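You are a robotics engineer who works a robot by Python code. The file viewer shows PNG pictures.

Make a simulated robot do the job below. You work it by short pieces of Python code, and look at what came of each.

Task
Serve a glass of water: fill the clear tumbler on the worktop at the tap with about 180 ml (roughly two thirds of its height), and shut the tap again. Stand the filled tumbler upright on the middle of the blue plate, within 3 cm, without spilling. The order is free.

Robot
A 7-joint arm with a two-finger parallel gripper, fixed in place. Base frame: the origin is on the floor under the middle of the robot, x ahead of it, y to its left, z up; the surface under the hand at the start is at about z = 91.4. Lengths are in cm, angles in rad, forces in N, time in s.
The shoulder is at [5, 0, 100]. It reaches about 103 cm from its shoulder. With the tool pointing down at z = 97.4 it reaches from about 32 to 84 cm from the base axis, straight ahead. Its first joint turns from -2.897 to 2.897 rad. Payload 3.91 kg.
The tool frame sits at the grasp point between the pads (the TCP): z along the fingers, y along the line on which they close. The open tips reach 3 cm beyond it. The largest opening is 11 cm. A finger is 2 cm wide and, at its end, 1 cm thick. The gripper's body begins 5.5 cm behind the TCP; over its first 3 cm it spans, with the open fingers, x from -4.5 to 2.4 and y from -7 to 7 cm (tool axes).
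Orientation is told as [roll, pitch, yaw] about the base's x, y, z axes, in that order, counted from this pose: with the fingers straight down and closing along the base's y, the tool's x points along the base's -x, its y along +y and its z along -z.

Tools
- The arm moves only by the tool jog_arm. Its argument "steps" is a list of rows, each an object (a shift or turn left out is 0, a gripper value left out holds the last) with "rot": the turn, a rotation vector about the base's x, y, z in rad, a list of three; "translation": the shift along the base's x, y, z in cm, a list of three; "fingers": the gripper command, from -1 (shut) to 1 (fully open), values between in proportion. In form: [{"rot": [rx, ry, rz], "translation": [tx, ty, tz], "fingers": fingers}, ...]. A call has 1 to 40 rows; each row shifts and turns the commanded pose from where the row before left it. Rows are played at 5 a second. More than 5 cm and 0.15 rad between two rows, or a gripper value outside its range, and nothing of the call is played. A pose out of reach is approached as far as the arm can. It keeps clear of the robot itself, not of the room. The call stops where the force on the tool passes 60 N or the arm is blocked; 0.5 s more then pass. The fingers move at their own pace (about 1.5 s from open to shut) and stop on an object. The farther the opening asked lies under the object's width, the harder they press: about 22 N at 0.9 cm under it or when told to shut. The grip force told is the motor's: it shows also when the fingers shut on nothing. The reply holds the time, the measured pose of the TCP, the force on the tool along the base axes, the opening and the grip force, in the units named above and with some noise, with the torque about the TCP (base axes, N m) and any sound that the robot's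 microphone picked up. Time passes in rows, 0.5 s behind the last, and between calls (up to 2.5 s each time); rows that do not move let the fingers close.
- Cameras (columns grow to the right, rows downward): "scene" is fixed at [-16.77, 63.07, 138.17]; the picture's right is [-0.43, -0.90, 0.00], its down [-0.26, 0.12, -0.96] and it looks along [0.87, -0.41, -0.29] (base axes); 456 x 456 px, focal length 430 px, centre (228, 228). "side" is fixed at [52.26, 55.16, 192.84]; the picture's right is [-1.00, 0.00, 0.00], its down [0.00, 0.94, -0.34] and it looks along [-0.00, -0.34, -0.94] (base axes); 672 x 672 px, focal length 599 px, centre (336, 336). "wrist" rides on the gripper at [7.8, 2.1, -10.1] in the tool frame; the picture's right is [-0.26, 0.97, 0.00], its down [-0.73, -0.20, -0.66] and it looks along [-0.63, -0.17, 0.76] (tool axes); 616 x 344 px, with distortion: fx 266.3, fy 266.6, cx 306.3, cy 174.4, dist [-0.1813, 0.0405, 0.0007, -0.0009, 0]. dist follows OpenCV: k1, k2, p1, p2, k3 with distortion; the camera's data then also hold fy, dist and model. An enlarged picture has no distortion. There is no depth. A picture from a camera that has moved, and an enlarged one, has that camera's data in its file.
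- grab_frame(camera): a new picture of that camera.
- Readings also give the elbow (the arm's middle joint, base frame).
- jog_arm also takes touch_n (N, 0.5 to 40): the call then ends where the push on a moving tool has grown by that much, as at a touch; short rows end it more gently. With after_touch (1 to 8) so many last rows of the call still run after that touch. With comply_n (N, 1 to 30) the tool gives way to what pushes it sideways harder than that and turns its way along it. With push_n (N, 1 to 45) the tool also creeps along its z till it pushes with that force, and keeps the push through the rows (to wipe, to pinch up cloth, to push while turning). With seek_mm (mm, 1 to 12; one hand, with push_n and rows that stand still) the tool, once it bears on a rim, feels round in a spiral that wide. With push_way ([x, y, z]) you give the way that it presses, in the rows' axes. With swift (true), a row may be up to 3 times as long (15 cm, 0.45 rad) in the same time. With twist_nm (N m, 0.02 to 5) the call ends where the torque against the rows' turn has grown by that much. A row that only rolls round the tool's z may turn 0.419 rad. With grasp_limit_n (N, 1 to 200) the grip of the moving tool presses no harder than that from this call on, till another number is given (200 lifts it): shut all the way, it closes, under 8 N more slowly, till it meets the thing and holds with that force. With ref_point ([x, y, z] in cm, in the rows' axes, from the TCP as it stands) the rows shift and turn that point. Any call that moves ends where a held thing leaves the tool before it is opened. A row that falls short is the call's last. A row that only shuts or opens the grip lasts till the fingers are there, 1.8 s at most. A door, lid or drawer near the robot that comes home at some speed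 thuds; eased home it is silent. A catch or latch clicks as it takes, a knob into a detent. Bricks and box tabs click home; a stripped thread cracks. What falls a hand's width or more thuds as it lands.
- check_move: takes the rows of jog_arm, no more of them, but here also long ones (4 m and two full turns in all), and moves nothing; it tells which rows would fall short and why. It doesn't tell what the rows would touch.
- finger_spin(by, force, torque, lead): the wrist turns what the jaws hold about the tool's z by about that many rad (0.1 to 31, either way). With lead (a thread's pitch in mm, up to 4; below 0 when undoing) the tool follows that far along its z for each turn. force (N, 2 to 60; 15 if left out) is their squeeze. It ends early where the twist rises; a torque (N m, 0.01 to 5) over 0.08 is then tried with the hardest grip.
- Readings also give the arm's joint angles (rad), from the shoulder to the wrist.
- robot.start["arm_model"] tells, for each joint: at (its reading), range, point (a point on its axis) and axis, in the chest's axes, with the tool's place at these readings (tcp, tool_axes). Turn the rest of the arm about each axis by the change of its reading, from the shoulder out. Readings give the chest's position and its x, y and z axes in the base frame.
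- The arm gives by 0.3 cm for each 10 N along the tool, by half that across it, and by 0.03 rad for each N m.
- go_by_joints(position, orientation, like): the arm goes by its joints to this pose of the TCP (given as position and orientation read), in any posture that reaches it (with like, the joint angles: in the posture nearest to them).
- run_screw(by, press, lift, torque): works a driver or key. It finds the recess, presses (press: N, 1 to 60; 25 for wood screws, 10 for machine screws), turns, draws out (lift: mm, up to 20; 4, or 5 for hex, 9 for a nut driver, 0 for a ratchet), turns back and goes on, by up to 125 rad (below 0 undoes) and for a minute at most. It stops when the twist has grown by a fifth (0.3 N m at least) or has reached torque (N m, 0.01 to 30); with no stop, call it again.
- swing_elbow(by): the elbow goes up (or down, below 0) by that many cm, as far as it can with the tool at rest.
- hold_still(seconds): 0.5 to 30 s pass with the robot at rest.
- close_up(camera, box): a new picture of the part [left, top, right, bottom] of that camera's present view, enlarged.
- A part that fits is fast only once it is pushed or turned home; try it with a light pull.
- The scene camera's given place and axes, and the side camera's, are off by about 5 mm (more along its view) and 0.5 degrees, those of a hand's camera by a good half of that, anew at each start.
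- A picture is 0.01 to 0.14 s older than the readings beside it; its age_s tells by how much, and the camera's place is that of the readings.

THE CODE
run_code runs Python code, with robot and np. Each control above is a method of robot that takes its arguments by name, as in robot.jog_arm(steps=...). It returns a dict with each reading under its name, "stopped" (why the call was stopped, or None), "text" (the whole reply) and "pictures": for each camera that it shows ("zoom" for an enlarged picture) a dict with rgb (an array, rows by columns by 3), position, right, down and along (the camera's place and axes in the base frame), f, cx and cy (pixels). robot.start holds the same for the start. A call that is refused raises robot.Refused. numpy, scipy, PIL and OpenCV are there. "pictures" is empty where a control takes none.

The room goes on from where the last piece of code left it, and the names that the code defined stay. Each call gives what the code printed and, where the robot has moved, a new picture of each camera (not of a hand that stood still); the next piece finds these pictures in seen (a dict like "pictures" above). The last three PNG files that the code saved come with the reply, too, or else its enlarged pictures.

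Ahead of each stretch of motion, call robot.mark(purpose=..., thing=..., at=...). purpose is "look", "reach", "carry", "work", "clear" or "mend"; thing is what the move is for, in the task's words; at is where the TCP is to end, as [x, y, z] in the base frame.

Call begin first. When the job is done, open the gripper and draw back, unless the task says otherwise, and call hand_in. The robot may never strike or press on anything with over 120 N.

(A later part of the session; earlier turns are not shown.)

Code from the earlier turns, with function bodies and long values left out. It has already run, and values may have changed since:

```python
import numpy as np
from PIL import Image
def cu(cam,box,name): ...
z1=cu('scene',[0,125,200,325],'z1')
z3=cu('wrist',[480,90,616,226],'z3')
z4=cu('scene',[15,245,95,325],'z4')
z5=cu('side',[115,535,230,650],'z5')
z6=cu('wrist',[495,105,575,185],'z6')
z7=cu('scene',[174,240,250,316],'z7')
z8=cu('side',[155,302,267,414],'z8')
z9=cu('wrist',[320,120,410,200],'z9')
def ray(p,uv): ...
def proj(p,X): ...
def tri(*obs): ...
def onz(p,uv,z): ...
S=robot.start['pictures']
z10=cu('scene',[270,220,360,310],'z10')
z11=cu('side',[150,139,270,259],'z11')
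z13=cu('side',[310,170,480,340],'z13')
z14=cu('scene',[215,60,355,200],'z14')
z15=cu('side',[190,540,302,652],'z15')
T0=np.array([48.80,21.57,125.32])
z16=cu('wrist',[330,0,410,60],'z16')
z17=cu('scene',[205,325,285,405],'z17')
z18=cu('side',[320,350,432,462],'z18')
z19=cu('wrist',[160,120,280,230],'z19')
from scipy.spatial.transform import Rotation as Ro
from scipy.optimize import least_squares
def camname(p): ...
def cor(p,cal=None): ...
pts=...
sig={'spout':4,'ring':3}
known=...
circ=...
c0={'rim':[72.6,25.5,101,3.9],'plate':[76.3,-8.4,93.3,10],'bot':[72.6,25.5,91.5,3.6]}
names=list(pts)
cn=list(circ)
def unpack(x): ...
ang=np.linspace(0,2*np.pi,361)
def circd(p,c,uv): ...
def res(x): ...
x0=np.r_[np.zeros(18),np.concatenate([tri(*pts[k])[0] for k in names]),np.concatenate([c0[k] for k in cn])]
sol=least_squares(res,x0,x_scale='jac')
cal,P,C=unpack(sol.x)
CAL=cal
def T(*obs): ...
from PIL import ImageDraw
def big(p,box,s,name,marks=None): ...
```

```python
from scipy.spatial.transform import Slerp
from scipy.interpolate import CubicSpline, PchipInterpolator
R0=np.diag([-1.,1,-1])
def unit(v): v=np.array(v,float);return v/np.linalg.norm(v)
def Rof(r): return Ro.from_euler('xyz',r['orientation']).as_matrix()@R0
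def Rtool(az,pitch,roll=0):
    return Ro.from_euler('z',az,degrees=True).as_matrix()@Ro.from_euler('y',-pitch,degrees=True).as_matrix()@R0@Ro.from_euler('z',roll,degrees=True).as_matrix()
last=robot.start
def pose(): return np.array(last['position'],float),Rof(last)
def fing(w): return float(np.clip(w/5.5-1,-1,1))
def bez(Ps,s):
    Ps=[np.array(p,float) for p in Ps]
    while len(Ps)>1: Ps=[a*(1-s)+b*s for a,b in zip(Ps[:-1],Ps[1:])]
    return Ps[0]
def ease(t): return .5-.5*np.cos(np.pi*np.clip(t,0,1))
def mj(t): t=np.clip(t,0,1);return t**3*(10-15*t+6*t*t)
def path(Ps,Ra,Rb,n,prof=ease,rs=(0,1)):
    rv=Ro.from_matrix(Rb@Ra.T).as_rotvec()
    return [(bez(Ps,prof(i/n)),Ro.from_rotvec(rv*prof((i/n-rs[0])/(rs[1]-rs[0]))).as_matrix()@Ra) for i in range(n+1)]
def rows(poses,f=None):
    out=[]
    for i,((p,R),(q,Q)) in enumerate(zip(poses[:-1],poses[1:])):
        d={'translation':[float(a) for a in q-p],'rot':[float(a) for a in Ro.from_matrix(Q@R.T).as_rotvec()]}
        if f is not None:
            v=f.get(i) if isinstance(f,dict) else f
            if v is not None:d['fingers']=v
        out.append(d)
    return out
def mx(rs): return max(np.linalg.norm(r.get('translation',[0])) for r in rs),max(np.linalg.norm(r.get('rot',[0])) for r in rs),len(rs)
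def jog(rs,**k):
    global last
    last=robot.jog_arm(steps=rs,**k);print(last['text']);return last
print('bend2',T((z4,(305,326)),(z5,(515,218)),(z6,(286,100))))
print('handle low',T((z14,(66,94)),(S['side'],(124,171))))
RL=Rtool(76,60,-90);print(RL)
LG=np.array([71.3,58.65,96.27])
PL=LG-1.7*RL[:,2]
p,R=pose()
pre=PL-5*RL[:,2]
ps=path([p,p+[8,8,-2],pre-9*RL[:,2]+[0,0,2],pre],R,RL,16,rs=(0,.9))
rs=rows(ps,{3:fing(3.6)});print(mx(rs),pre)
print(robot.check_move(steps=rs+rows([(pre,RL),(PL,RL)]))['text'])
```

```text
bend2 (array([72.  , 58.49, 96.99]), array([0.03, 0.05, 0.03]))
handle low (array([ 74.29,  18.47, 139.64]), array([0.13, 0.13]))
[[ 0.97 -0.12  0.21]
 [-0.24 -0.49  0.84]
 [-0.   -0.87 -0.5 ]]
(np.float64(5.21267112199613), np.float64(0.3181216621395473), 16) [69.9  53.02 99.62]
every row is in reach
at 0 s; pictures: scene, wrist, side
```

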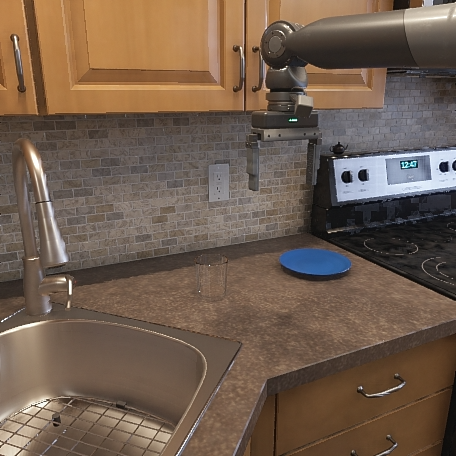

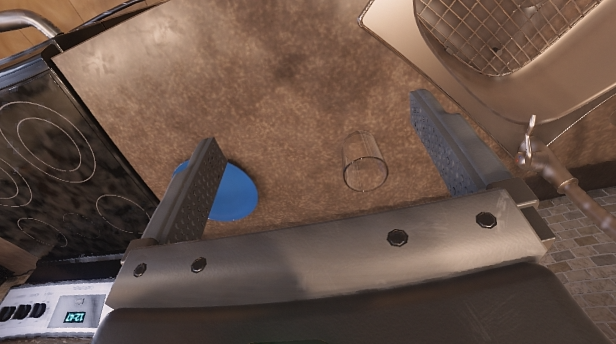

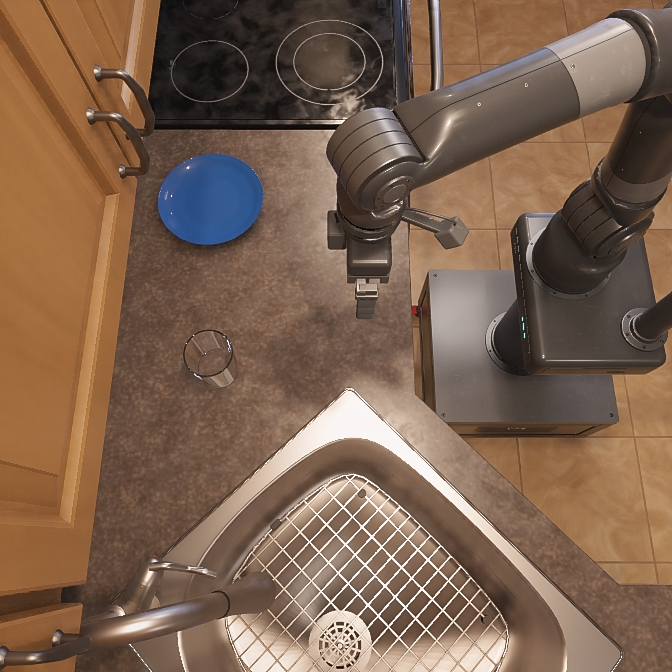

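```python
AX=unit([-.4226,-.9063,0]);HUB=np.array([79.1,57.6,98.2])
LG=np.array([71.9,58.5,96.85])
print('lift dir for +rot about AX',np.cross(AX,LG-HUB))
ldir=unit(np.array([70.7,58.8,96.45])-[73.1,58.22,97.2])
zt=Rtool(74,62)[:,2]
xt=unit(ldir-zt*(ldir@zt));RL=np.c_[xt,np.cross(zt,xt),zt];print(RL,ldir@zt)
PL=LG-1.7*RL[:,2]
p,R=pose()
pre=PL-4.5*RL[:,2]
ps=path([p,p+[8,8,-2],pre-9*RL[:,2]+[0,0,2],pre],R,RL,18,rs=(0,.9))
rs=rows(ps,{3:fing(3.6)});print(mx(rs),pre)
def parts(p,R):
    return {'cam':p+R@[9,2.4,-11.3],'wrist':p+R@[0,0,-20.5],'bodyL':p+R@[2.4,-6.5,-5.5],'bodyU':p+R@[2.4,6.5,-5.5],'tipL':p+R@[1,-2.8,3]}
for q in ps[::3]+[(PL,RL)]: print(q[0],parts(*q))
print(robot.check_move(steps=rs+rows([(pre,RL),(PL,RL)]))['text'])
```

```text
lift dir for +rot about AX [ 1.22 -0.57 -6.91]
[[-0.96 -0.14  0.24]
 [ 0.14  0.51  0.85]
 [-0.24  0.85 -0.47]] 0.10086439496517492
(np.float64(4.6799444973874875), np.float64(0.10444444166964063), 18) [70.39 53.24 99.76]
[ 48.82  21.57 125.32] {'cam': array([ 39.82,  23.95, 136.62]), 'wrist': array([ 48.82,  21.57, 145.82]), 'bodyL': array([ 46.43,  15.07, 130.82]), 'bodyU': array([ 46.41,  28.07, 130.82]), 'tipL': array([ 47.83,  18.77, 122.32])}
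[ 50.47  23.28 124.72] {'cam': array([ 41.19,  24.7 , 135.96]), 'wrist': array([ 49.97,  21.53, 145.14]), 'bodyL': array([ 47.96,  16.33, 129.58]), 'bodyU': array([ 47.92,  29.28, 130.69]), 'tipL': array([ 49.55,  20.75, 121.47])}
[ 55.26  28.82 121.36] {'cam': array([ 45.26,  27.73, 132.  ]), 'wrist': array([ 53.45,  22.49, 140.77]), 'bodyL': array([ 52.48,  20.97, 124.35]), 'bodyU': array([ 52.28,  33.33, 128.36]), 'tipL': array([ 54.57,  27.09, 117.56])}
[ 61.78  37.54 114.12] {'cam': array([ 50.94,  33.52, 123.11]), 'wrist': array([ 58.43,  25.85, 130.63]), 'bodyL': array([ 58.87,  29.19, 114.45]), 'bodyU': array([ 58.17,  39.85, 121.86]), 'tipL': array([ 61.44,  37.  , 109.95])}
[ 67.22  46.19 106.1 ] {'cam': array([ 55.77,  40.06, 112.87]), 'wrist': array([ 62.75,  30.61, 118.64]), 'bodyL': array([ 64.37,  38.08, 104.  ]), 'bodyU': array([ 63.02,  46.42, 113.88]), 'tipL': array([ 67.2 ,  46.78, 101.92])}
[ 69.83  51.59 101.15] {'cam': array([ 58.13,  44.56, 106.44]), 'wrist': array([ 64.88,  34.33, 111.04]), 'bodyL': array([67.1 , 43.9 , 97.75]), 'bodyU': array([ 65.3 ,  50.68, 108.7 ]), 'tipL': array([69.98, 52.8 , 97.11])}
[70.39 53.24 99.76] {'cam': array([ 58.66,  46.13, 104.9 ]), 'wrist': array([ 65.4 ,  35.84, 109.38]), 'bodyL': array([67.67, 45.59, 96.24]), 'bodyU': array([ 65.83,  52.22, 107.27]), 'tipL': array([70.56, 54.5 , 95.73])}
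[71.49 57.06 97.65] {'cam': array([ 59.76,  49.95, 102.79]), 'wrist': array([ 66.5 ,  39.66, 107.27]), 'bodyL': array([68.77, 49.41, 94.13]), 'bodyU': array([ 66.92,  56.04, 105.16]), 'tipL': array([71.65, 58.32, 93.62])}
every row is in reach
at 0 s; pictures: scene, wrist, side
```

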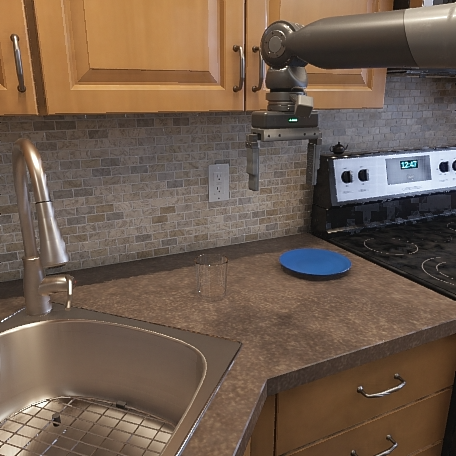

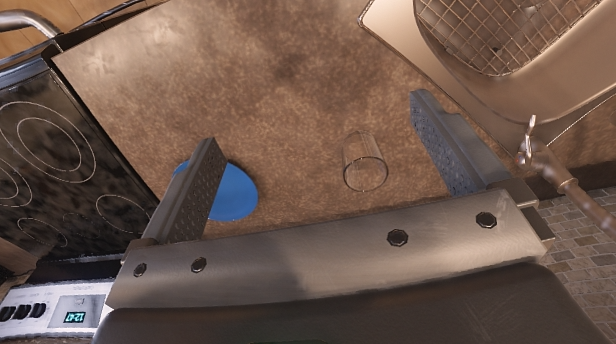

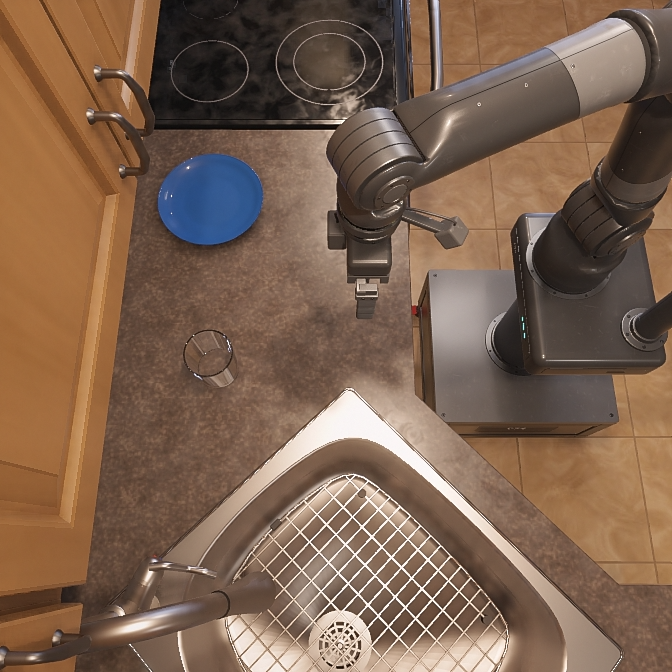

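```python
robot.mark(purpose='reach',thing='tap lever',at=[float(a) for a in PL])
jog(rs)
Wp=last['pictures']['wrist']
print(proj(cor(Wp),np.array([LG,P['tip'],P['red'],P['blue']])))
u=proj(Wp,LG)
w1=cu('wrist',[int(u[0]-110),int(u[1]-50),int(u[0]+110),int(u[1]+90)],'w1')
s1=cu('scene',[30,235,150,355],'s1')
d1=cu('side',[130,480,290,640],'d1')
```

```text
time: 4.0
position: [70.51, 53.28, 99.72]
orientation: [1.064, -0.248, -0.145]
ft_force: [-0.7, 0.1, -0.5]
moment: [-0.01, -0.02, 0.01]
grip_width: 3.53
finger_force: 0.0
joint angles: [-0.251, 0.878, 0.503, 1.264, 0.976, 0.442, -0.347]
elbow: [38.12, 10.51, 123.99]
joints allow a turn about the tool's z of: [3.491, -4.014]
chest position: [0.01, -0.05, 100.04]
chest axes: [[1.0, -0.0004, -0.0001], [0.0004, 1.0, -0.0001], [0.0001, 0.0001, 1.0]]
Traceback (most recent call last):
  File "code12", line 3, in <module>
    Wp=last['pictures']['wrist']
       ~~~~~~~~~~~~~~~~^^^^^^^^^
KeyError: 'wrist'
at 4 s; pictures: scene, wrist, side
```

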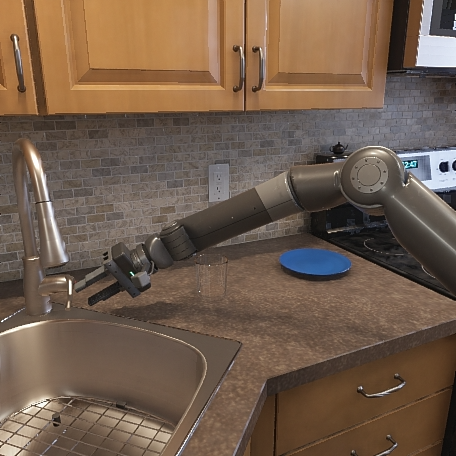

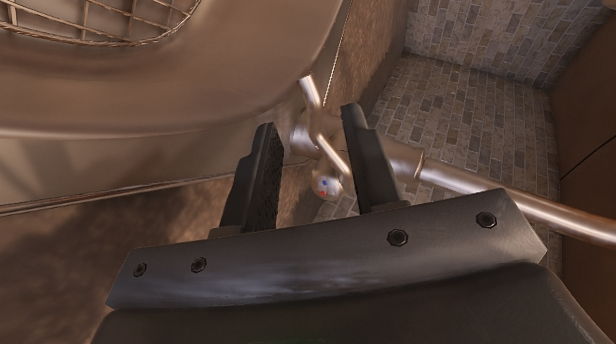

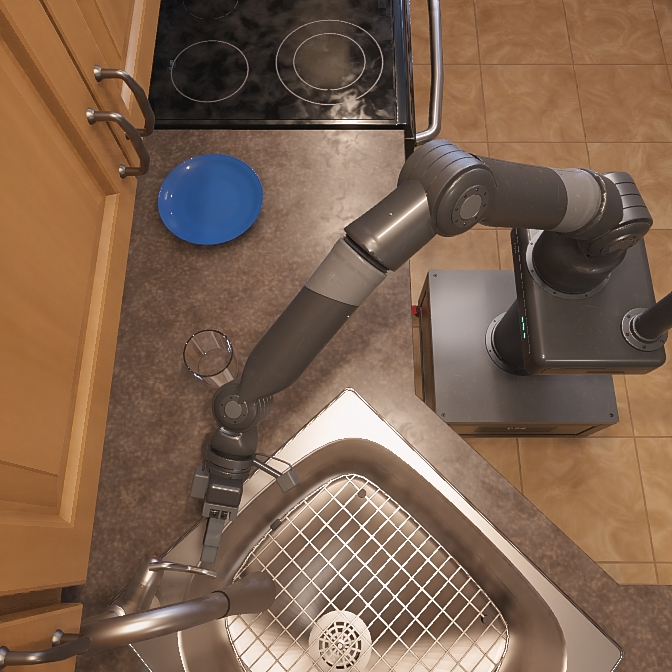

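```python
print(last['pictures'].keys())
w1=cu('wrist',[220,60,420,210],'w1')
print(proj(cor(w1),np.array([LG,P['tip'],P['red'],P['blue']])))
s1=cu('scene',[30,235,150,355],'s1')
d1=cu('side',[130,480,290,640],'d1')
p,R=pose()
tips=np.array([p+R@[a,b,3] for a in (-1,1) for b in (-2.76,-1.76,1.76,2.76)])
big(w1,(0,0,616,346),2,'w1',proj(cor(w1),np.r_[tips,[LG,P['tip'],P['red'],P['blue']]]))
big(s1,(0,0,456,456),2,'s1',proj(cor(s1),np.r_[tips,[LG,P['tip']]]))
big(d1,(0,0,672,672),1.5,'d1',proj(cor(d1),np.r_[tips,[LG,P['tip']]]))
```

```text
dict_keys([])
w1 (346, 616, 3) {'position': array([ 60.12,  46.84, 104.36]), 'right': array([0.11, 0.46, 0.88]), 'down': array([ 0.57, -0.76,  0.32]), 'along': array([ 0.82,  0.47, -0.34]), 'f': 576.7, 'cx': 274.0, 'cy': 266.4, 'age_s': 0.07}
[[285.15 109.09]
 [267.01  48.98]
 [307.9  307.06]
 [310.51 284.45]]
s1 (456, 456, 3) {'position': array([-16.77,  63.07, 138.17]), 'right': array([-0.43, -0.9 ,  0.  ]), 'down': array([-0.26,  0.12, -0.96]), 'along': array([ 0.87, -0.41, -0.29]), 'f': 1633.2, 'cx': 752.4, 'cy': -26.6, 'age_s': 0.072}
d1 (672, 672, 3) {'position': array([ 52.26,  55.16, 192.84]), 'right': array([-1.,  0.,  0.]), 'down': array([ 0.  ,  0.94, -0.34]), 'along': array([-0.  , -0.34, -0.94]), 'f': 2517.6, 'cx': 865.2, 'cy': -604.8, 'age_s': 0.085}
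at 4 s; pictures: w1.png, s1.png, d1.png
```

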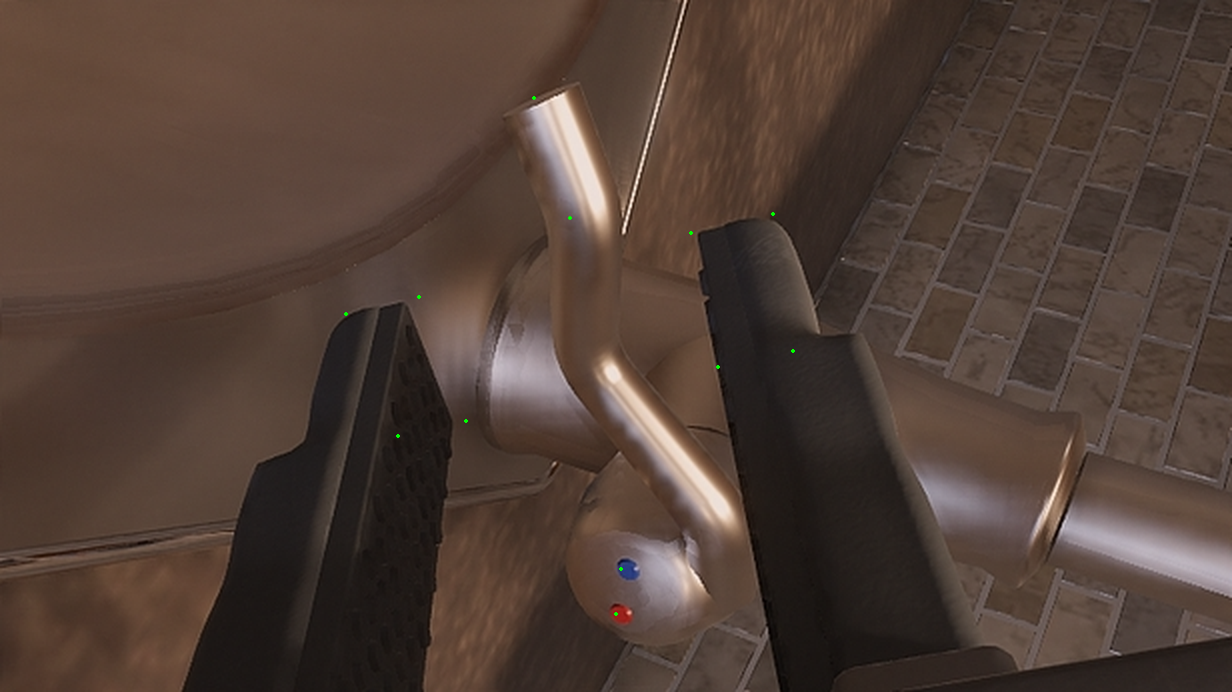

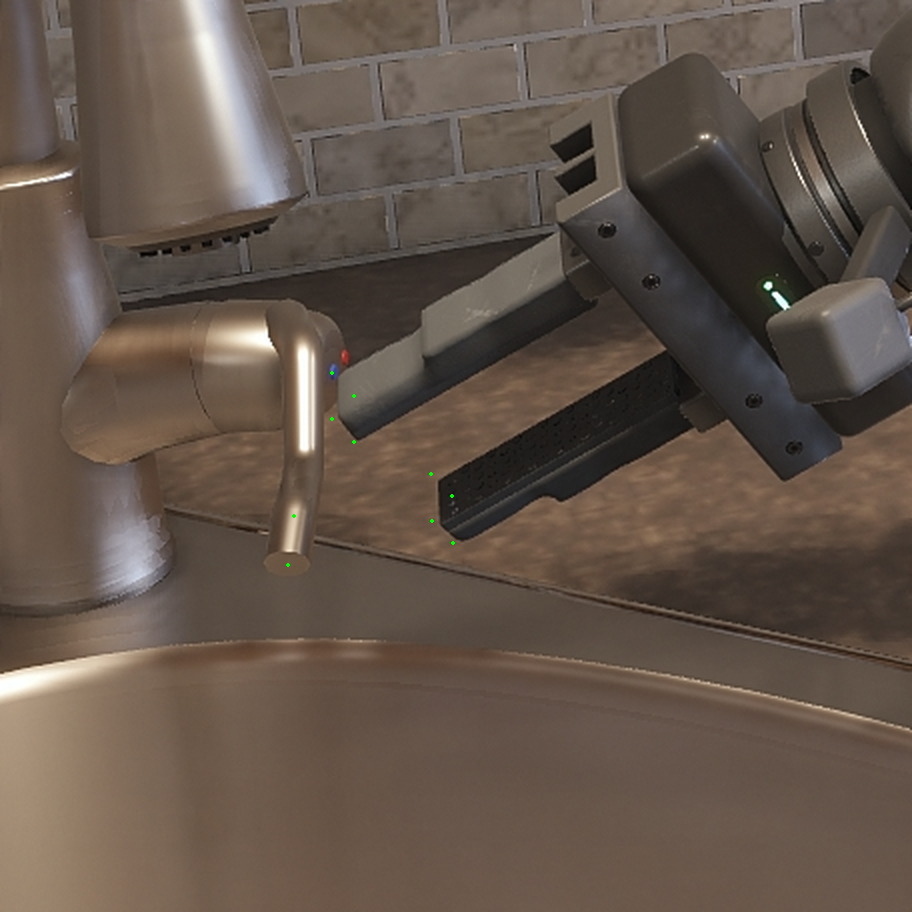

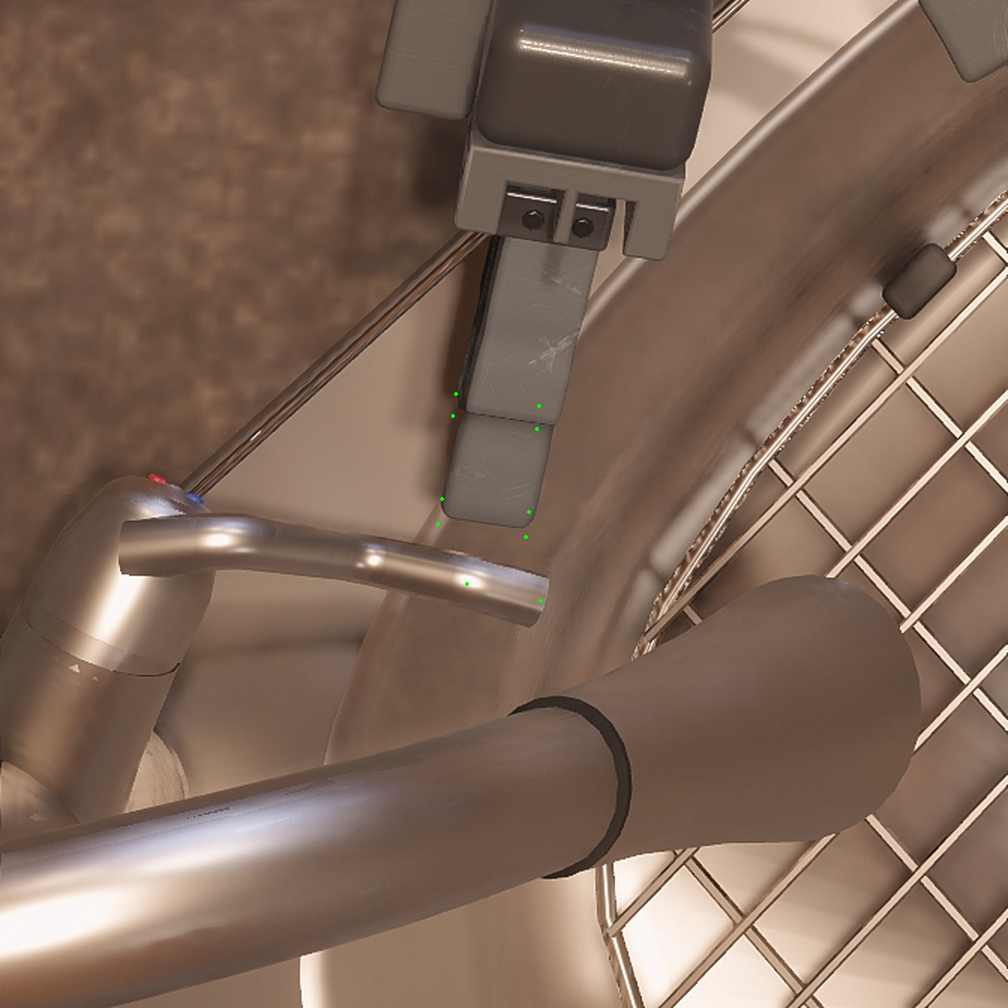

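```python
p,R=pose()
PL=LG+[0,0,0.1]-1.6*RL[:,2]
rs=rows(path([p,PL],R,RL,5))+[{'fingers':-1},{},{}]
jog(rs,grasp_limit_n=12)
w1=cu('wrist',[220,60,420,210],'w1')
s1=cu('scene',[30,235,150,355],'s1')
```

```text
time: 7.6
position: [71.47, 57.12, 97.65]
orientation: [1.07, -0.244, -0.151]
ft_force: [-0.3, 0.1, 0.0]
mean force: [-0.51, -0.59, -0.1]
moment: [-0.03, 0.1, -0.09]
grip_width: 1.38
finger_force: 10.4
joint angles: [-0.337, 0.963, 0.461, 1.134, 0.944, 0.44, -0.288]
elbow: [38.98, 13.73, 121.06]
joints allow a turn about the tool's z of: [3.316, -4.014]
chest position: [0.01, -0.05, 100.04]
chest axes: [[1.0, -0.0004, -0.0001], [0.0004, 1.0, -0.0001], [0.0001, 0.0001, 1.0]]
w1 (346, 616, 3) {'position': array([ 61.16,  50.82, 102.26]), 'right': array([0.11, 0.45, 0.88]), 'down': array([ 0.56, -0.76,  0.32]), 'along': array([ 0.82,  0.46, -0.34]), 'f': 576.7, 'cx': 274.0, 'cy': 266.4, 'age_s': 0.083}
s1 (456, 456, 3) {'position': array([-16.77,  63.07, 138.17]), 'right': array([-0.43, -0.9 ,  0.  ]), 'down': array([-0.26,  0.12, -0.96]), 'along': array([ 0.87, -0.41, -0.29]), 'f': 1633.2, 'cx': 752.4, 'cy': -26.6, 'age_s': 0.085}
at 8 s; pictures: scene, wrist, side, w1.png, s1.png
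```

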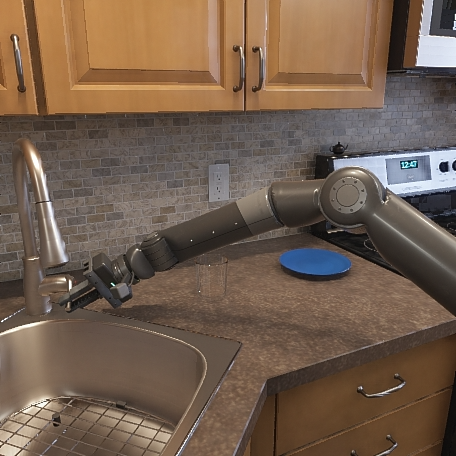

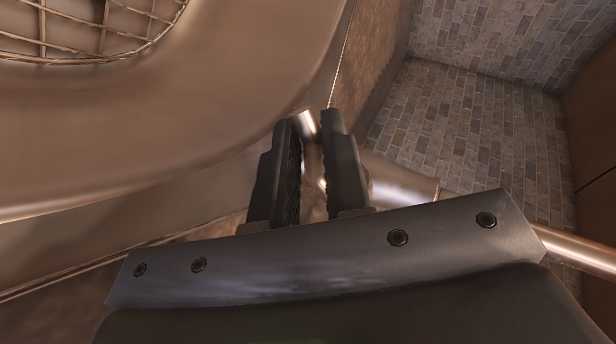

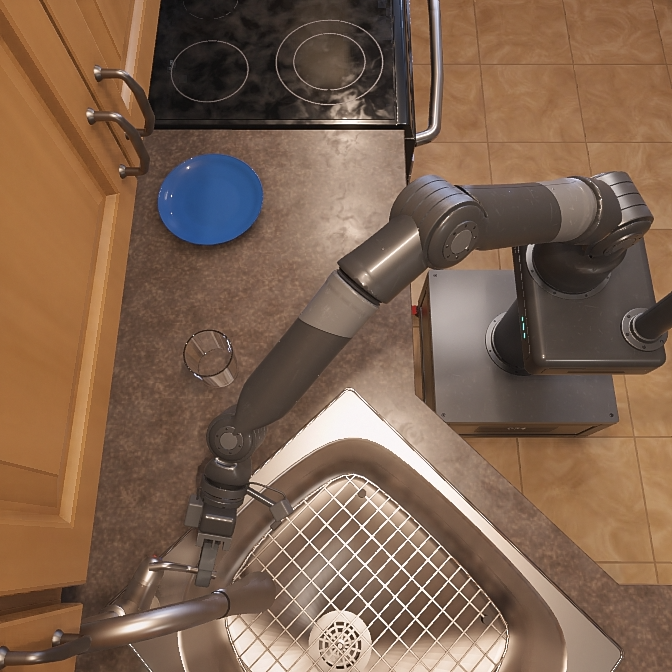

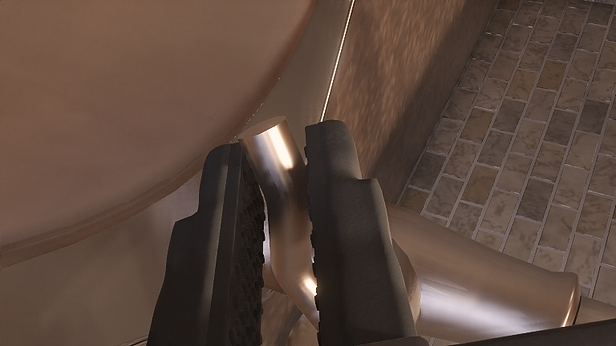

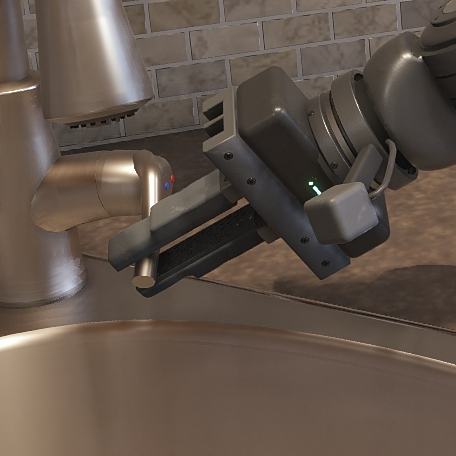

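```python
Pg,Rg=pose()
def lev(a,p=None,R=None):
    p=Pg if p is None else p;R=Rg if R is None else R
    Q=Ro.from_rotvec(-AX*np.radians(a)).as_matrix()
    return HUB+Q@(p-HUB),Q@R
ps=[lev(a) for a in np.linspace(0,10,7)]
robot.mark(purpose='work',thing='tap lever',at=[float(a) for a in ps[-1][0]])
jog(rows(ps),touch_n=8)
print(ps[-1][0])
s1=cu('scene',[0,230,200,430],'s1')
w1=cu('wrist',[220,60,420,210],'w1')
```

```text
time: 8.9
position: [71.52, 57.04, 98.05]
orientation: [1.084, -0.163, -0.155]
ft_force: [-0.4, -0.7, 1.4]
moment: [0.02, 0.18, -0.07]
grip_width: 1.36
finger_force: 11.1
joint angles: [-0.344, 0.969, 0.442, 1.108, 0.946, 0.499, -0.204]
elbow: [39.14, 13.79, 120.37]
joints allow a turn about the tool's z of: [3.316, -4.014]
chest position: [0.01, -0.06, 100.04]
chest axes: [[1.0, -0.0004, 0.0], [0.0004, 1.0, 0.0], [0.0, 0.0, 1.0]]
stopped in row 4: the force on the tool changed by as much as was asked; the commanded pose now lies on the row's line, as far along as the tool got
[71.48 57.12 98.82]
s1 (456, 456, 3) {'position': array([-16.77,  63.07, 138.17]), 'right': array([-0.43, -0.9 ,  0.  ]), 'down': array([-0.26,  0.12, -0.96]), 'along': array([ 0.87, -0.41, -0.29]), 'f': 979.9, 'cx': 519.8, 'cy': -4.6, 'age_s': 0.07}
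w1 (346, 616, 3) {'position': array([ 61.42,  50.64, 103.24]), 'right': array([0.18, 0.43, 0.88]), 'down': array([ 0.59, -0.77,  0.25]), 'along': array([ 0.79,  0.47, -0.39]), 'f': 576.7, 'cx': 274.0, 'cy': 266.4, 'age_s': 0.071}
at 10 s; pictures: scene, wrist, side, s1.png, w1.png
```

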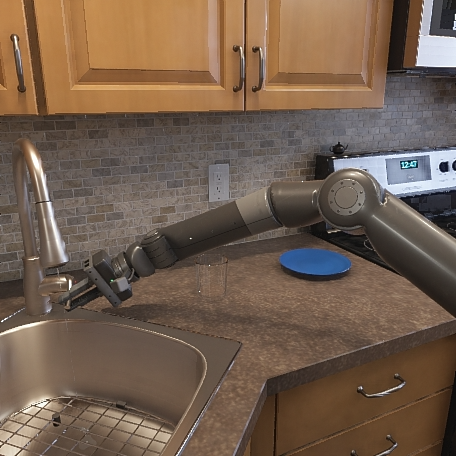

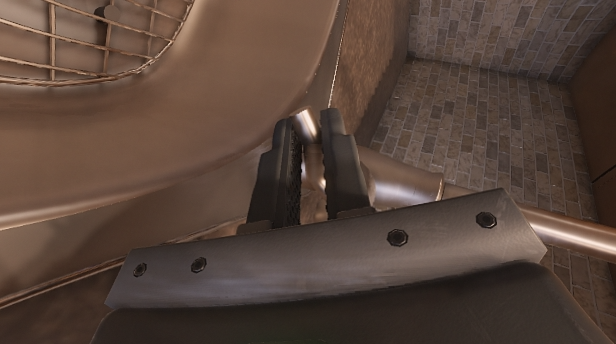

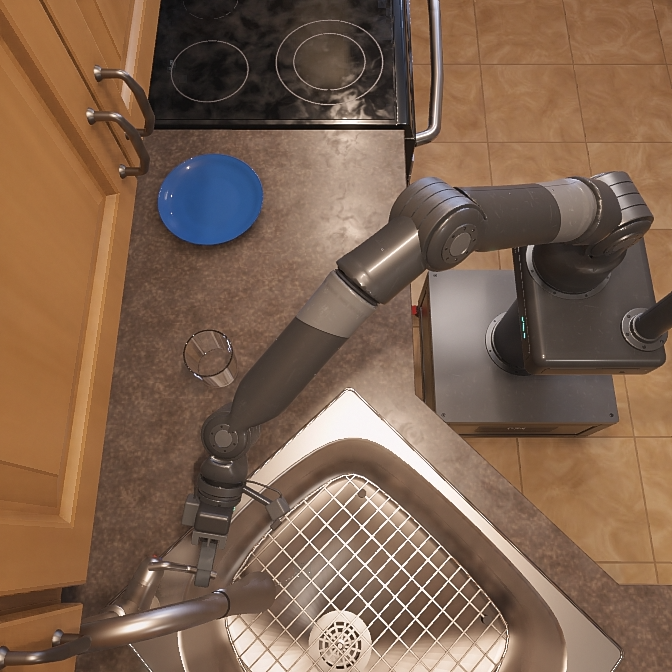

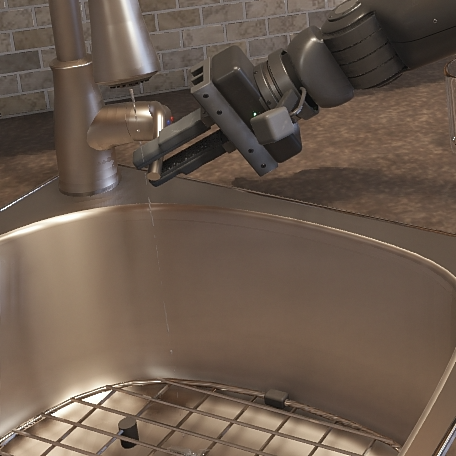

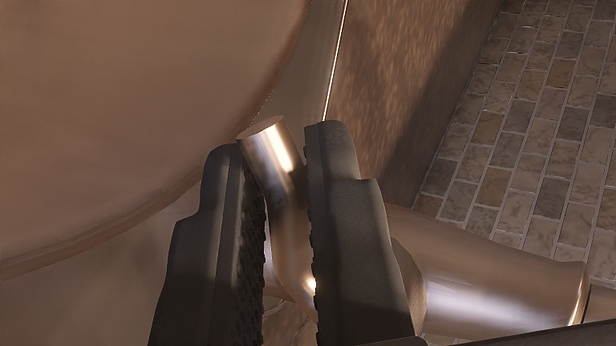

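```python
s2=cu('scene',[25,255,101,331],'s2')
s3=cu('scene',[20,320,156,456],'s3')
d2=cu('side',[230,490,370,630],'d2')
```

```text
s2 (456, 456, 3) {'position': array([-16.77,  63.07, 138.17]), 'right': array([-0.43, -0.9 ,  0.  ]), 'down': array([-0.26,  0.12, -0.96]), 'along': array([ 0.87, -0.41, -0.29]), 'f': 2578.7, 'cx': 1218.0, 'cy': -162.0, 'age_s': 0.076}
s3 (456, 456, 3) {'position': array([-16.77,  63.07, 138.17]), 'right': array([-0.43, -0.9 ,  0.  ]), 'down': array([-0.26,  0.12, -0.96]), 'along': array([ 0.87, -0.41, -0.29]), 'f': 1441.0, 'cx': 697.4, 'cy': -308.5, 'age_s': 0.077}
d2 (672, 672, 3) {'position': array([ 52.26,  55.16, 192.84]), 'right': array([-1.,  0.,  0.]), 'down': array([ 0.  ,  0.94, -0.34]), 'along': array([-0.  , -0.34, -0.94]), 'f': 2877.3, 'cx': 508.8, 'cy': -739.2, 'age_s': 0.096}
at 14 s; pictures: s2.png, s3.png, d2.png
```

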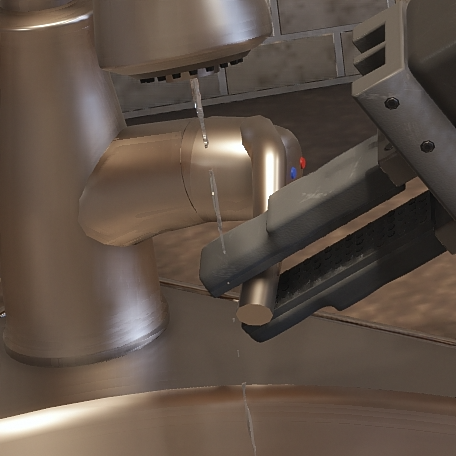

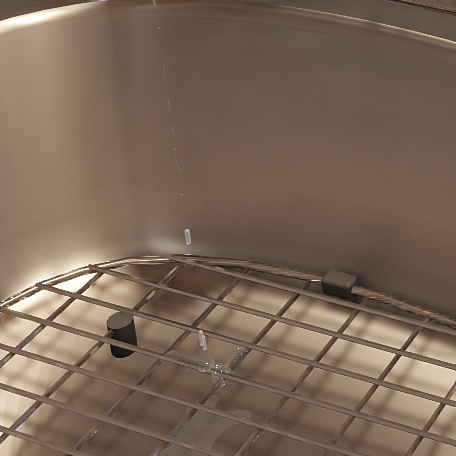

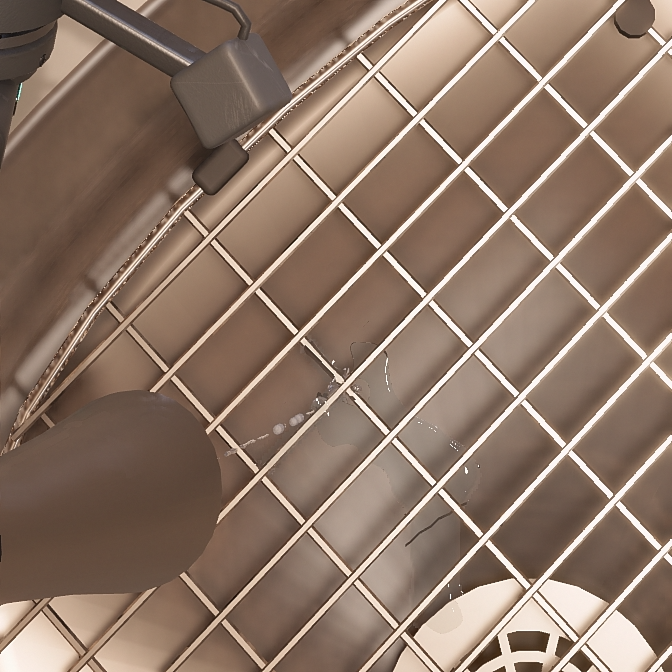

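```python
p,R=pose()
a0=np.degrees(Ro.from_matrix(R@Rg.T).as_rotvec()@-AX);print(a0,lev(a0)[0])
ps=[lev(a) for a in np.linspace(4,9,5)]
robot.mark(purpose='work',thing='tap lever',at=[float(a) for a in ps[-1][0]])
jog(rows(ps),touch_n=20)
print(ps[-1][0])
s2=cu('scene',[25,255,101,331],'s2')
s3=cu('scene',[20,320,156,456],'s3')
d2=cu('side',[230,490,370,630],'d2')
```

```text
4.675529188832138 [71.45 57.13 98.2 ]
time: 15.6
position: [71.5, 57.01, 98.28]
orientation: [1.108, -0.082, -0.156]
ft_force: [2.9, 0.0, -4.5]
moment: [-0.08, -0.12, -0.05]
grip_width: 1.35
finger_force: 11.4
joint angles: [-0.337, 0.983, 0.443, 1.084, 0.958, 0.552, -0.147]
elbow: [39.19, 13.8, 120.46]
joints allow a turn about the tool's z of: [3.142, -4.014]
chest position: [0.02, -0.05, 100.04]
chest axes: [[1.0, -0.0004, -0.0003], [0.0004, 1.0, -0.0001], [0.0003, 0.0001, 1.0]]
[71.47 57.12 98.71]
s2 (456, 456, 3) {'position': array([-16.77,  63.07, 138.17]), 'right': array([-0.43, -0.9 ,  0.  ]), 'down': array([-0.26,  0.12, -0.96]), 'along': array([ 0.87, -0.41, -0.29]), 'f': 2578.7, 'cx': 1218.0, 'cy': -162.0, 'age_s': 0.099}
s3 (456, 456, 3) {'position': array([-16.77,  63.07, 138.17]), 'right': array([-0.43, -0.9 ,  0.  ]), 'down': array([-0.26,  0.12, -0.96]), 'along': array([ 0.87, -0.41, -0.29]), 'f': 1441.0, 'cx': 697.4, 'cy': -308.5, 'age_s': 0.102}
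d2 (672, 672, 3) {'position': array([ 52.26,  55.16, 192.84]), 'right': array([-1.,  0.,  0.]), 'down': array([ 0.  ,  0.94, -0.34]), 'along': array([-0.  , -0.34, -0.94]), 'f': 2877.3, 'cx': 508.8, 'cy': -739.2, 'age_s': 0.095}
at 17 s; pictures: scene, wrist, side, s2.png, s3.png, d2.png
```

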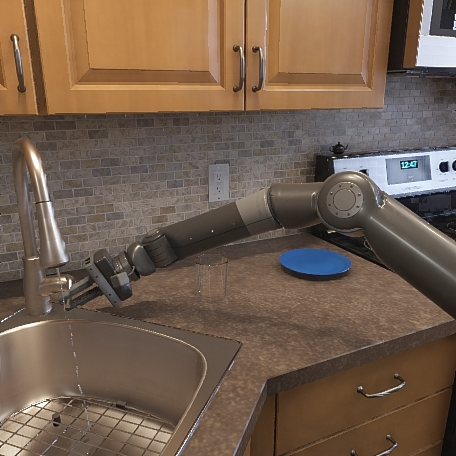

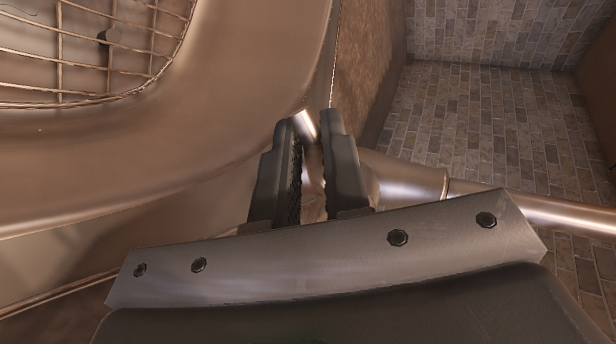

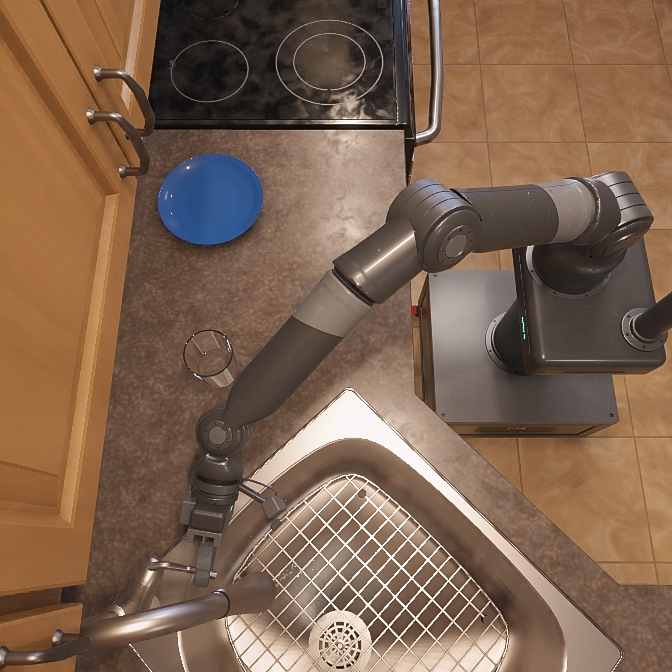

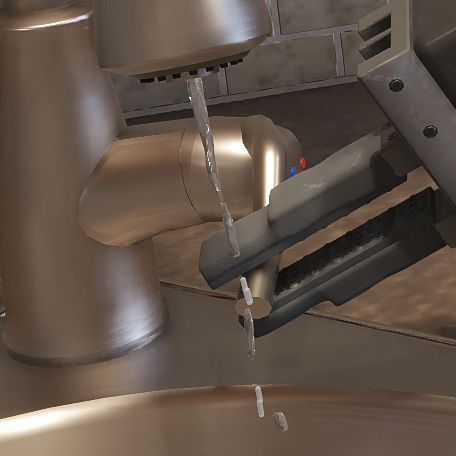

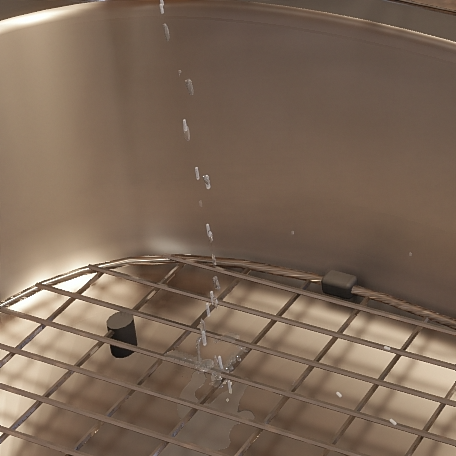

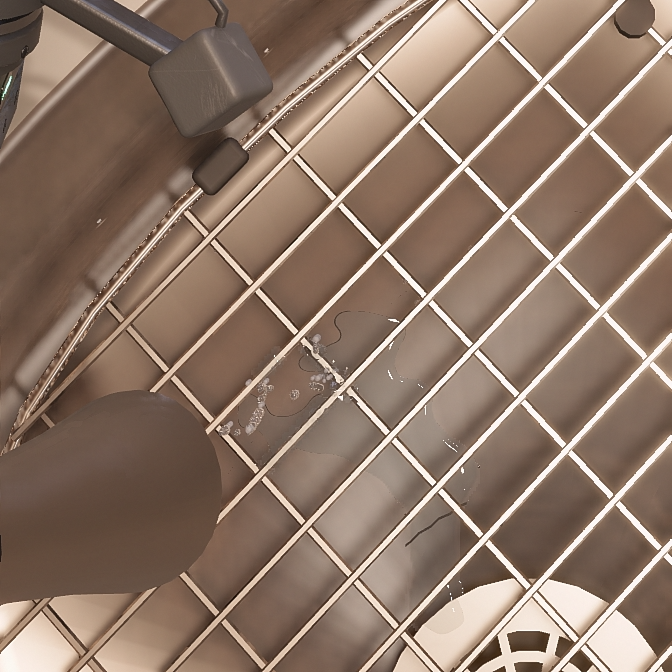

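```python
print('land',T((s3,(216,372)),(d2,(330,375))))
Popen,Ropen=pose()
GL=np.array([72.93,25.52,91.42])
def boxpts(lo,hi,st=1.):
    g=[np.linspace(a,b,max(2,int((b-a)/st)+1)) for a,b in zip(lo,hi)]
    return np.array(np.meshgrid(*g)).reshape(3,-1).T
def handpts(w):
    h=w/2
    L=[boxpts([-1,h,.5],[1,h+1,3]),boxpts([-1,-h-1,.5],[1,-h,3]),boxpts([-1.2,h,-5.5],[1.2,h+1.6,.5]),boxpts([-1.2,-h-1.6,-5.5],[1.2,-h,.5]),
       boxpts([-2.4,-6,-10.5],[2.4,6,-5.5]),boxpts([-4.5,-2,-11],[-2.4,2,-7]),boxpts([-4,-4,-16],[4,4,-10.5],2),boxpts([-5,-5,-25],[5,5,-16],2),
       boxpts([7,.3,-13.3],[11,4.5,-9.2]),boxpts([3,0,-13.5],[8,3,-11])]
    return np.concatenate(L)
def dcyl(X,c,r,z0,z1):
    a=np.hypot(X[:,0]-c[0],X[:,1]-c[1])-r;b=np.maximum(z0-X[:,2],X[:,2]-z1)
    return np.where((a<0)&(b<0),np.maximum(a,b),np.hypot(np.maximum(a,0),np.maximum(b,0))).min()
def dseg(X,a,b,r):
    a=np.array(a);d=np.array(b)-a;t=np.clip((X-a)@d/(d@d),0,1);return (np.linalg.norm(X-a-t[:,None]*d,axis=1)-r).min()
def clear(ps,w,gl=GL):
    print('tcp | glass spout stream lever counter plate')
    for i,(p,R) in enumerate(ps):
        X=p+handpts(w(i) if callable(w) else w)@R.T
        print(i,p,np.array([dcyl(X,gl,4,gl[2],gl[2]+9.2),dcyl(X,(62.6,60.3),3,108.4,125),dcyl(X,(61.9,60.2),.6,70,109),dseg(X,(70.2,58.9,97),(77,57.5,99),.9),X[:,2].min()-91.8,dcyl(X,(76.26,-7.65),10,91,93.5)]))
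p,R=pose()
back=p-4.5*R[:,2]
ps1=path([p,back],R,R,4)
RG=Rtool(20,58);HG=5.6
PG=GL+[0,0,HG]-1.2*RG[:,2]
ps2=path([back,back-12*R[:,2]+[0,0,2],[57,33,109],PG-20*RG[:,2],PG-10*RG[:,2],PG],R,RG,22,rs=(0,.72))
rs2=rows(ps2,{5:1.});print(mx(rs2))
clear(ps2,lambda i:3.6 if i<6 else 11)
```

```text
land (array([59.19, 58.87, 74.79]), array([0.31, 0.31]))
(np.float64(3.6160111804396844), np.float64(0.12553793392826568), 22)
tcp | glass spout stream lever counter plate
0 [ 70.71  53.06 100.28] [ 5.38  7.19  8.3   2.6   4.57 29.52]
1 [ 70.66  52.79 100.47] [ 5.63  7.3   8.33  2.89  4.74 29.55]
2 [ 70.46  51.99 101.  ] [ 6.3   7.65  8.47  3.79  5.22 29.69]
3 [ 70.06  50.69 101.82] [ 7.23  7.72  8.77  5.27  5.98 30.05]
4 [ 69.38  48.92 102.84] [ 8.35  8.09  9.38  7.33  6.94 30.75]
5 [ 68.35  46.71 103.94] [ 8.14  8.9  10.47  9.88  8.   31.85]
6 [ 67.01  44.11 105.01] [ 7.7   7.09  9.58 12.8   6.47 33.18]
7 [ 65.43  41.19 105.95] [ 7.04  9.33 11.72 15.43  7.77 33.25]
8 [ 63.78  38.05 106.67] [ 5.83 12.22 14.51 18.15  8.96 31.65]
9 [ 62.28  34.84 107.11] [ 4.83 15.39 17.65 20.96  9.94 30.05]
10 [ 61.13  31.73 107.22] [ 4.62 18.45 20.72 23.6  10.66 27.84]
11 [ 60.5   28.93 106.98] [ 5.16 21.25 23.49 25.83 11.04 25.55]
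12 [ 60.5   26.62 106.42] [ 5.7  23.6  25.79 27.45 11.05 23.46]
13 [ 61.11  24.9  105.56] [ 5.69 25.4  27.49 28.41  9.93 21.52]
14 [ 62.26  23.84 104.49] [ 5.12 26.66 28.6  28.75  8.5  19.8 ]
15 [ 63.79  23.37 103.28] [ 4.08 27.25 29.18 28.53  7.08 18.4 ]
16 [ 65.52  23.36 102.02] [ 2.88 27.52 29.28 27.93  5.77 17.31]
17 [ 67.26  23.66 100.82] [ 2.04 27.64 29.16 27.13  4.56 16.62]
18 [68.85 24.1  99.74] [ 1.58 27.72 28.99 26.32  3.48 16.3 ]
19 [70.18 24.53 98.85] [ 1.49 27.77 28.84 25.63  2.6  16.24]
20 [71.17 24.88 98.19] [ 1.5  27.78 28.75 25.12  1.94 16.22]
21 [71.77 25.1  97.79] [ 1.5  27.78 28.71 24.83  1.54 16.23]
22 [71.97 25.17 97.66] [ 1.43 27.78 28.7  24.73  1.4  16.22]
at 17 s; pictures: none, as the robot has not moved
```

```python
RG=Rtool(20,57);PG=GL+[0,0,HG]-1.2*RG[:,2]
robot.mark(purpose='clear',thing='tap lever',at=[float(a) for a in back])
jog([{'fingers':fing(3.6)}]+rows(ps1))
p,R=pose()
ps2=path([p,p-12*R[:,2]+[0,0,2],[57,33,109],PG-20*RG[:,2],PG-10*RG[:,2],PG],R,RG,20,rs=(0,.72))
robot.mark(purpose='reach',thing='clear tumbler',at=[float(a) for a in PG])
if last['stopped'] is None:
    jog(rows(ps2,{5:1.}))
print(PG)
p,R=pose()
w1=cu('wrist',[170,20,470,250],'w1')
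d1=cu('side',[160,290,310,440],'d1')
s2=cu('scene',[25,255,101,331],'s2')
def ring(c,r,z,n=24): a=np.linspace(0,2*np.pi,n,endpoint=False);return np.c_[c[0]+r*np.cos(a),c[1]+r*np.sin(a),np.full(n,z)]
big(w1,(0,0,616,346),2,'w1',proj(cor(w1),np.r_[ring(GL,3.5,91.42),ring(GL,4,100.6)]))
```

```text
time: 21.1
position: [70.71, 53.17, 100.43]
orientation: [1.117, -0.076, -0.156]
ft_force: [-0.2, 0.8, -0.5]
moment: [0.03, -0.02, 0.0]
grip_width: 3.6
finger_force: 0.1
joint angles: [-0.246, 0.904, 0.494, 1.21, 0.991, 0.559, -0.204]
elbow: [38.34, 10.34, 122.96]
joints allow a turn about the tool's z of: [3.316, -4.014]
chest position: [0.01, -0.05, 100.04]
chest axes: [[1.0, -0.0004, -0.0001], [0.0004, 1.0, -0.0001], [0.0001, 0.0001, 1.0]]
time: 25.6
position: [71.87, 25.2, 97.66]
orientation: [0.002, -0.995, 0.342]
ft_force: [0.1, -0.3, 0.3]
moment: [0.02, 0.0, 0.01]
grip_width: 10.98
finger_force: 0.1
joint angles: [-0.089, 0.525, 0.349, 1.874, 0.513, -0.272, -0.616]
elbow: [28.93, 3.23, 134.78]
joints allow a turn about the tool's z of: [5.411, -5.411]
chest position: [0.01, -0.06, 100.04]
chest axes: [[1.0, -0.0004, -0.0001], [0.0004, 1.0, 0.0], [0.0001, 0.0, 1.0]]
[71.98 25.18 97.67]
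w1 (346, 616, 3) {'position': array([59.06, 23.03, 96.49]), 'right': array([-0.2 ,  0.96,  0.22]), 'down': array([-0.08, -0.24,  0.97]), 'along': array([0.98, 0.17, 0.12]), 'f': 352.0, 'cx': 283.6, 'cy': 237.1, 'age_s': 0.097}
d1 (672, 672, 3) {'position': array([ 52.26,  55.16, 192.84]), 'right': array([-1.,  0.,  0.]), 'down': array([ 0.  ,  0.94, -0.34]), 'along': array([-0.  , -0.34, -0.94]), 'f': 2685.5, 'cx': 788.5, 'cy': 206.1, 'age_s': 0.083}
s2 (456, 456, 3) {'position': array([-16.77,  63.07, 138.17]), 'right': array([-0.43, -0.9 ,  0.  ]), 'down': array([-0.26,  0.12, -0.96]), 'along': array([ 0.87, -0.41, -0.29]), 'f': 2578.7, 'cx': 1218.0, 'cy': -162.0, 'age_s': 0.077}
at 27 s; pictures: scene, wrist, side, d1.png, s2.png, w1.png
```

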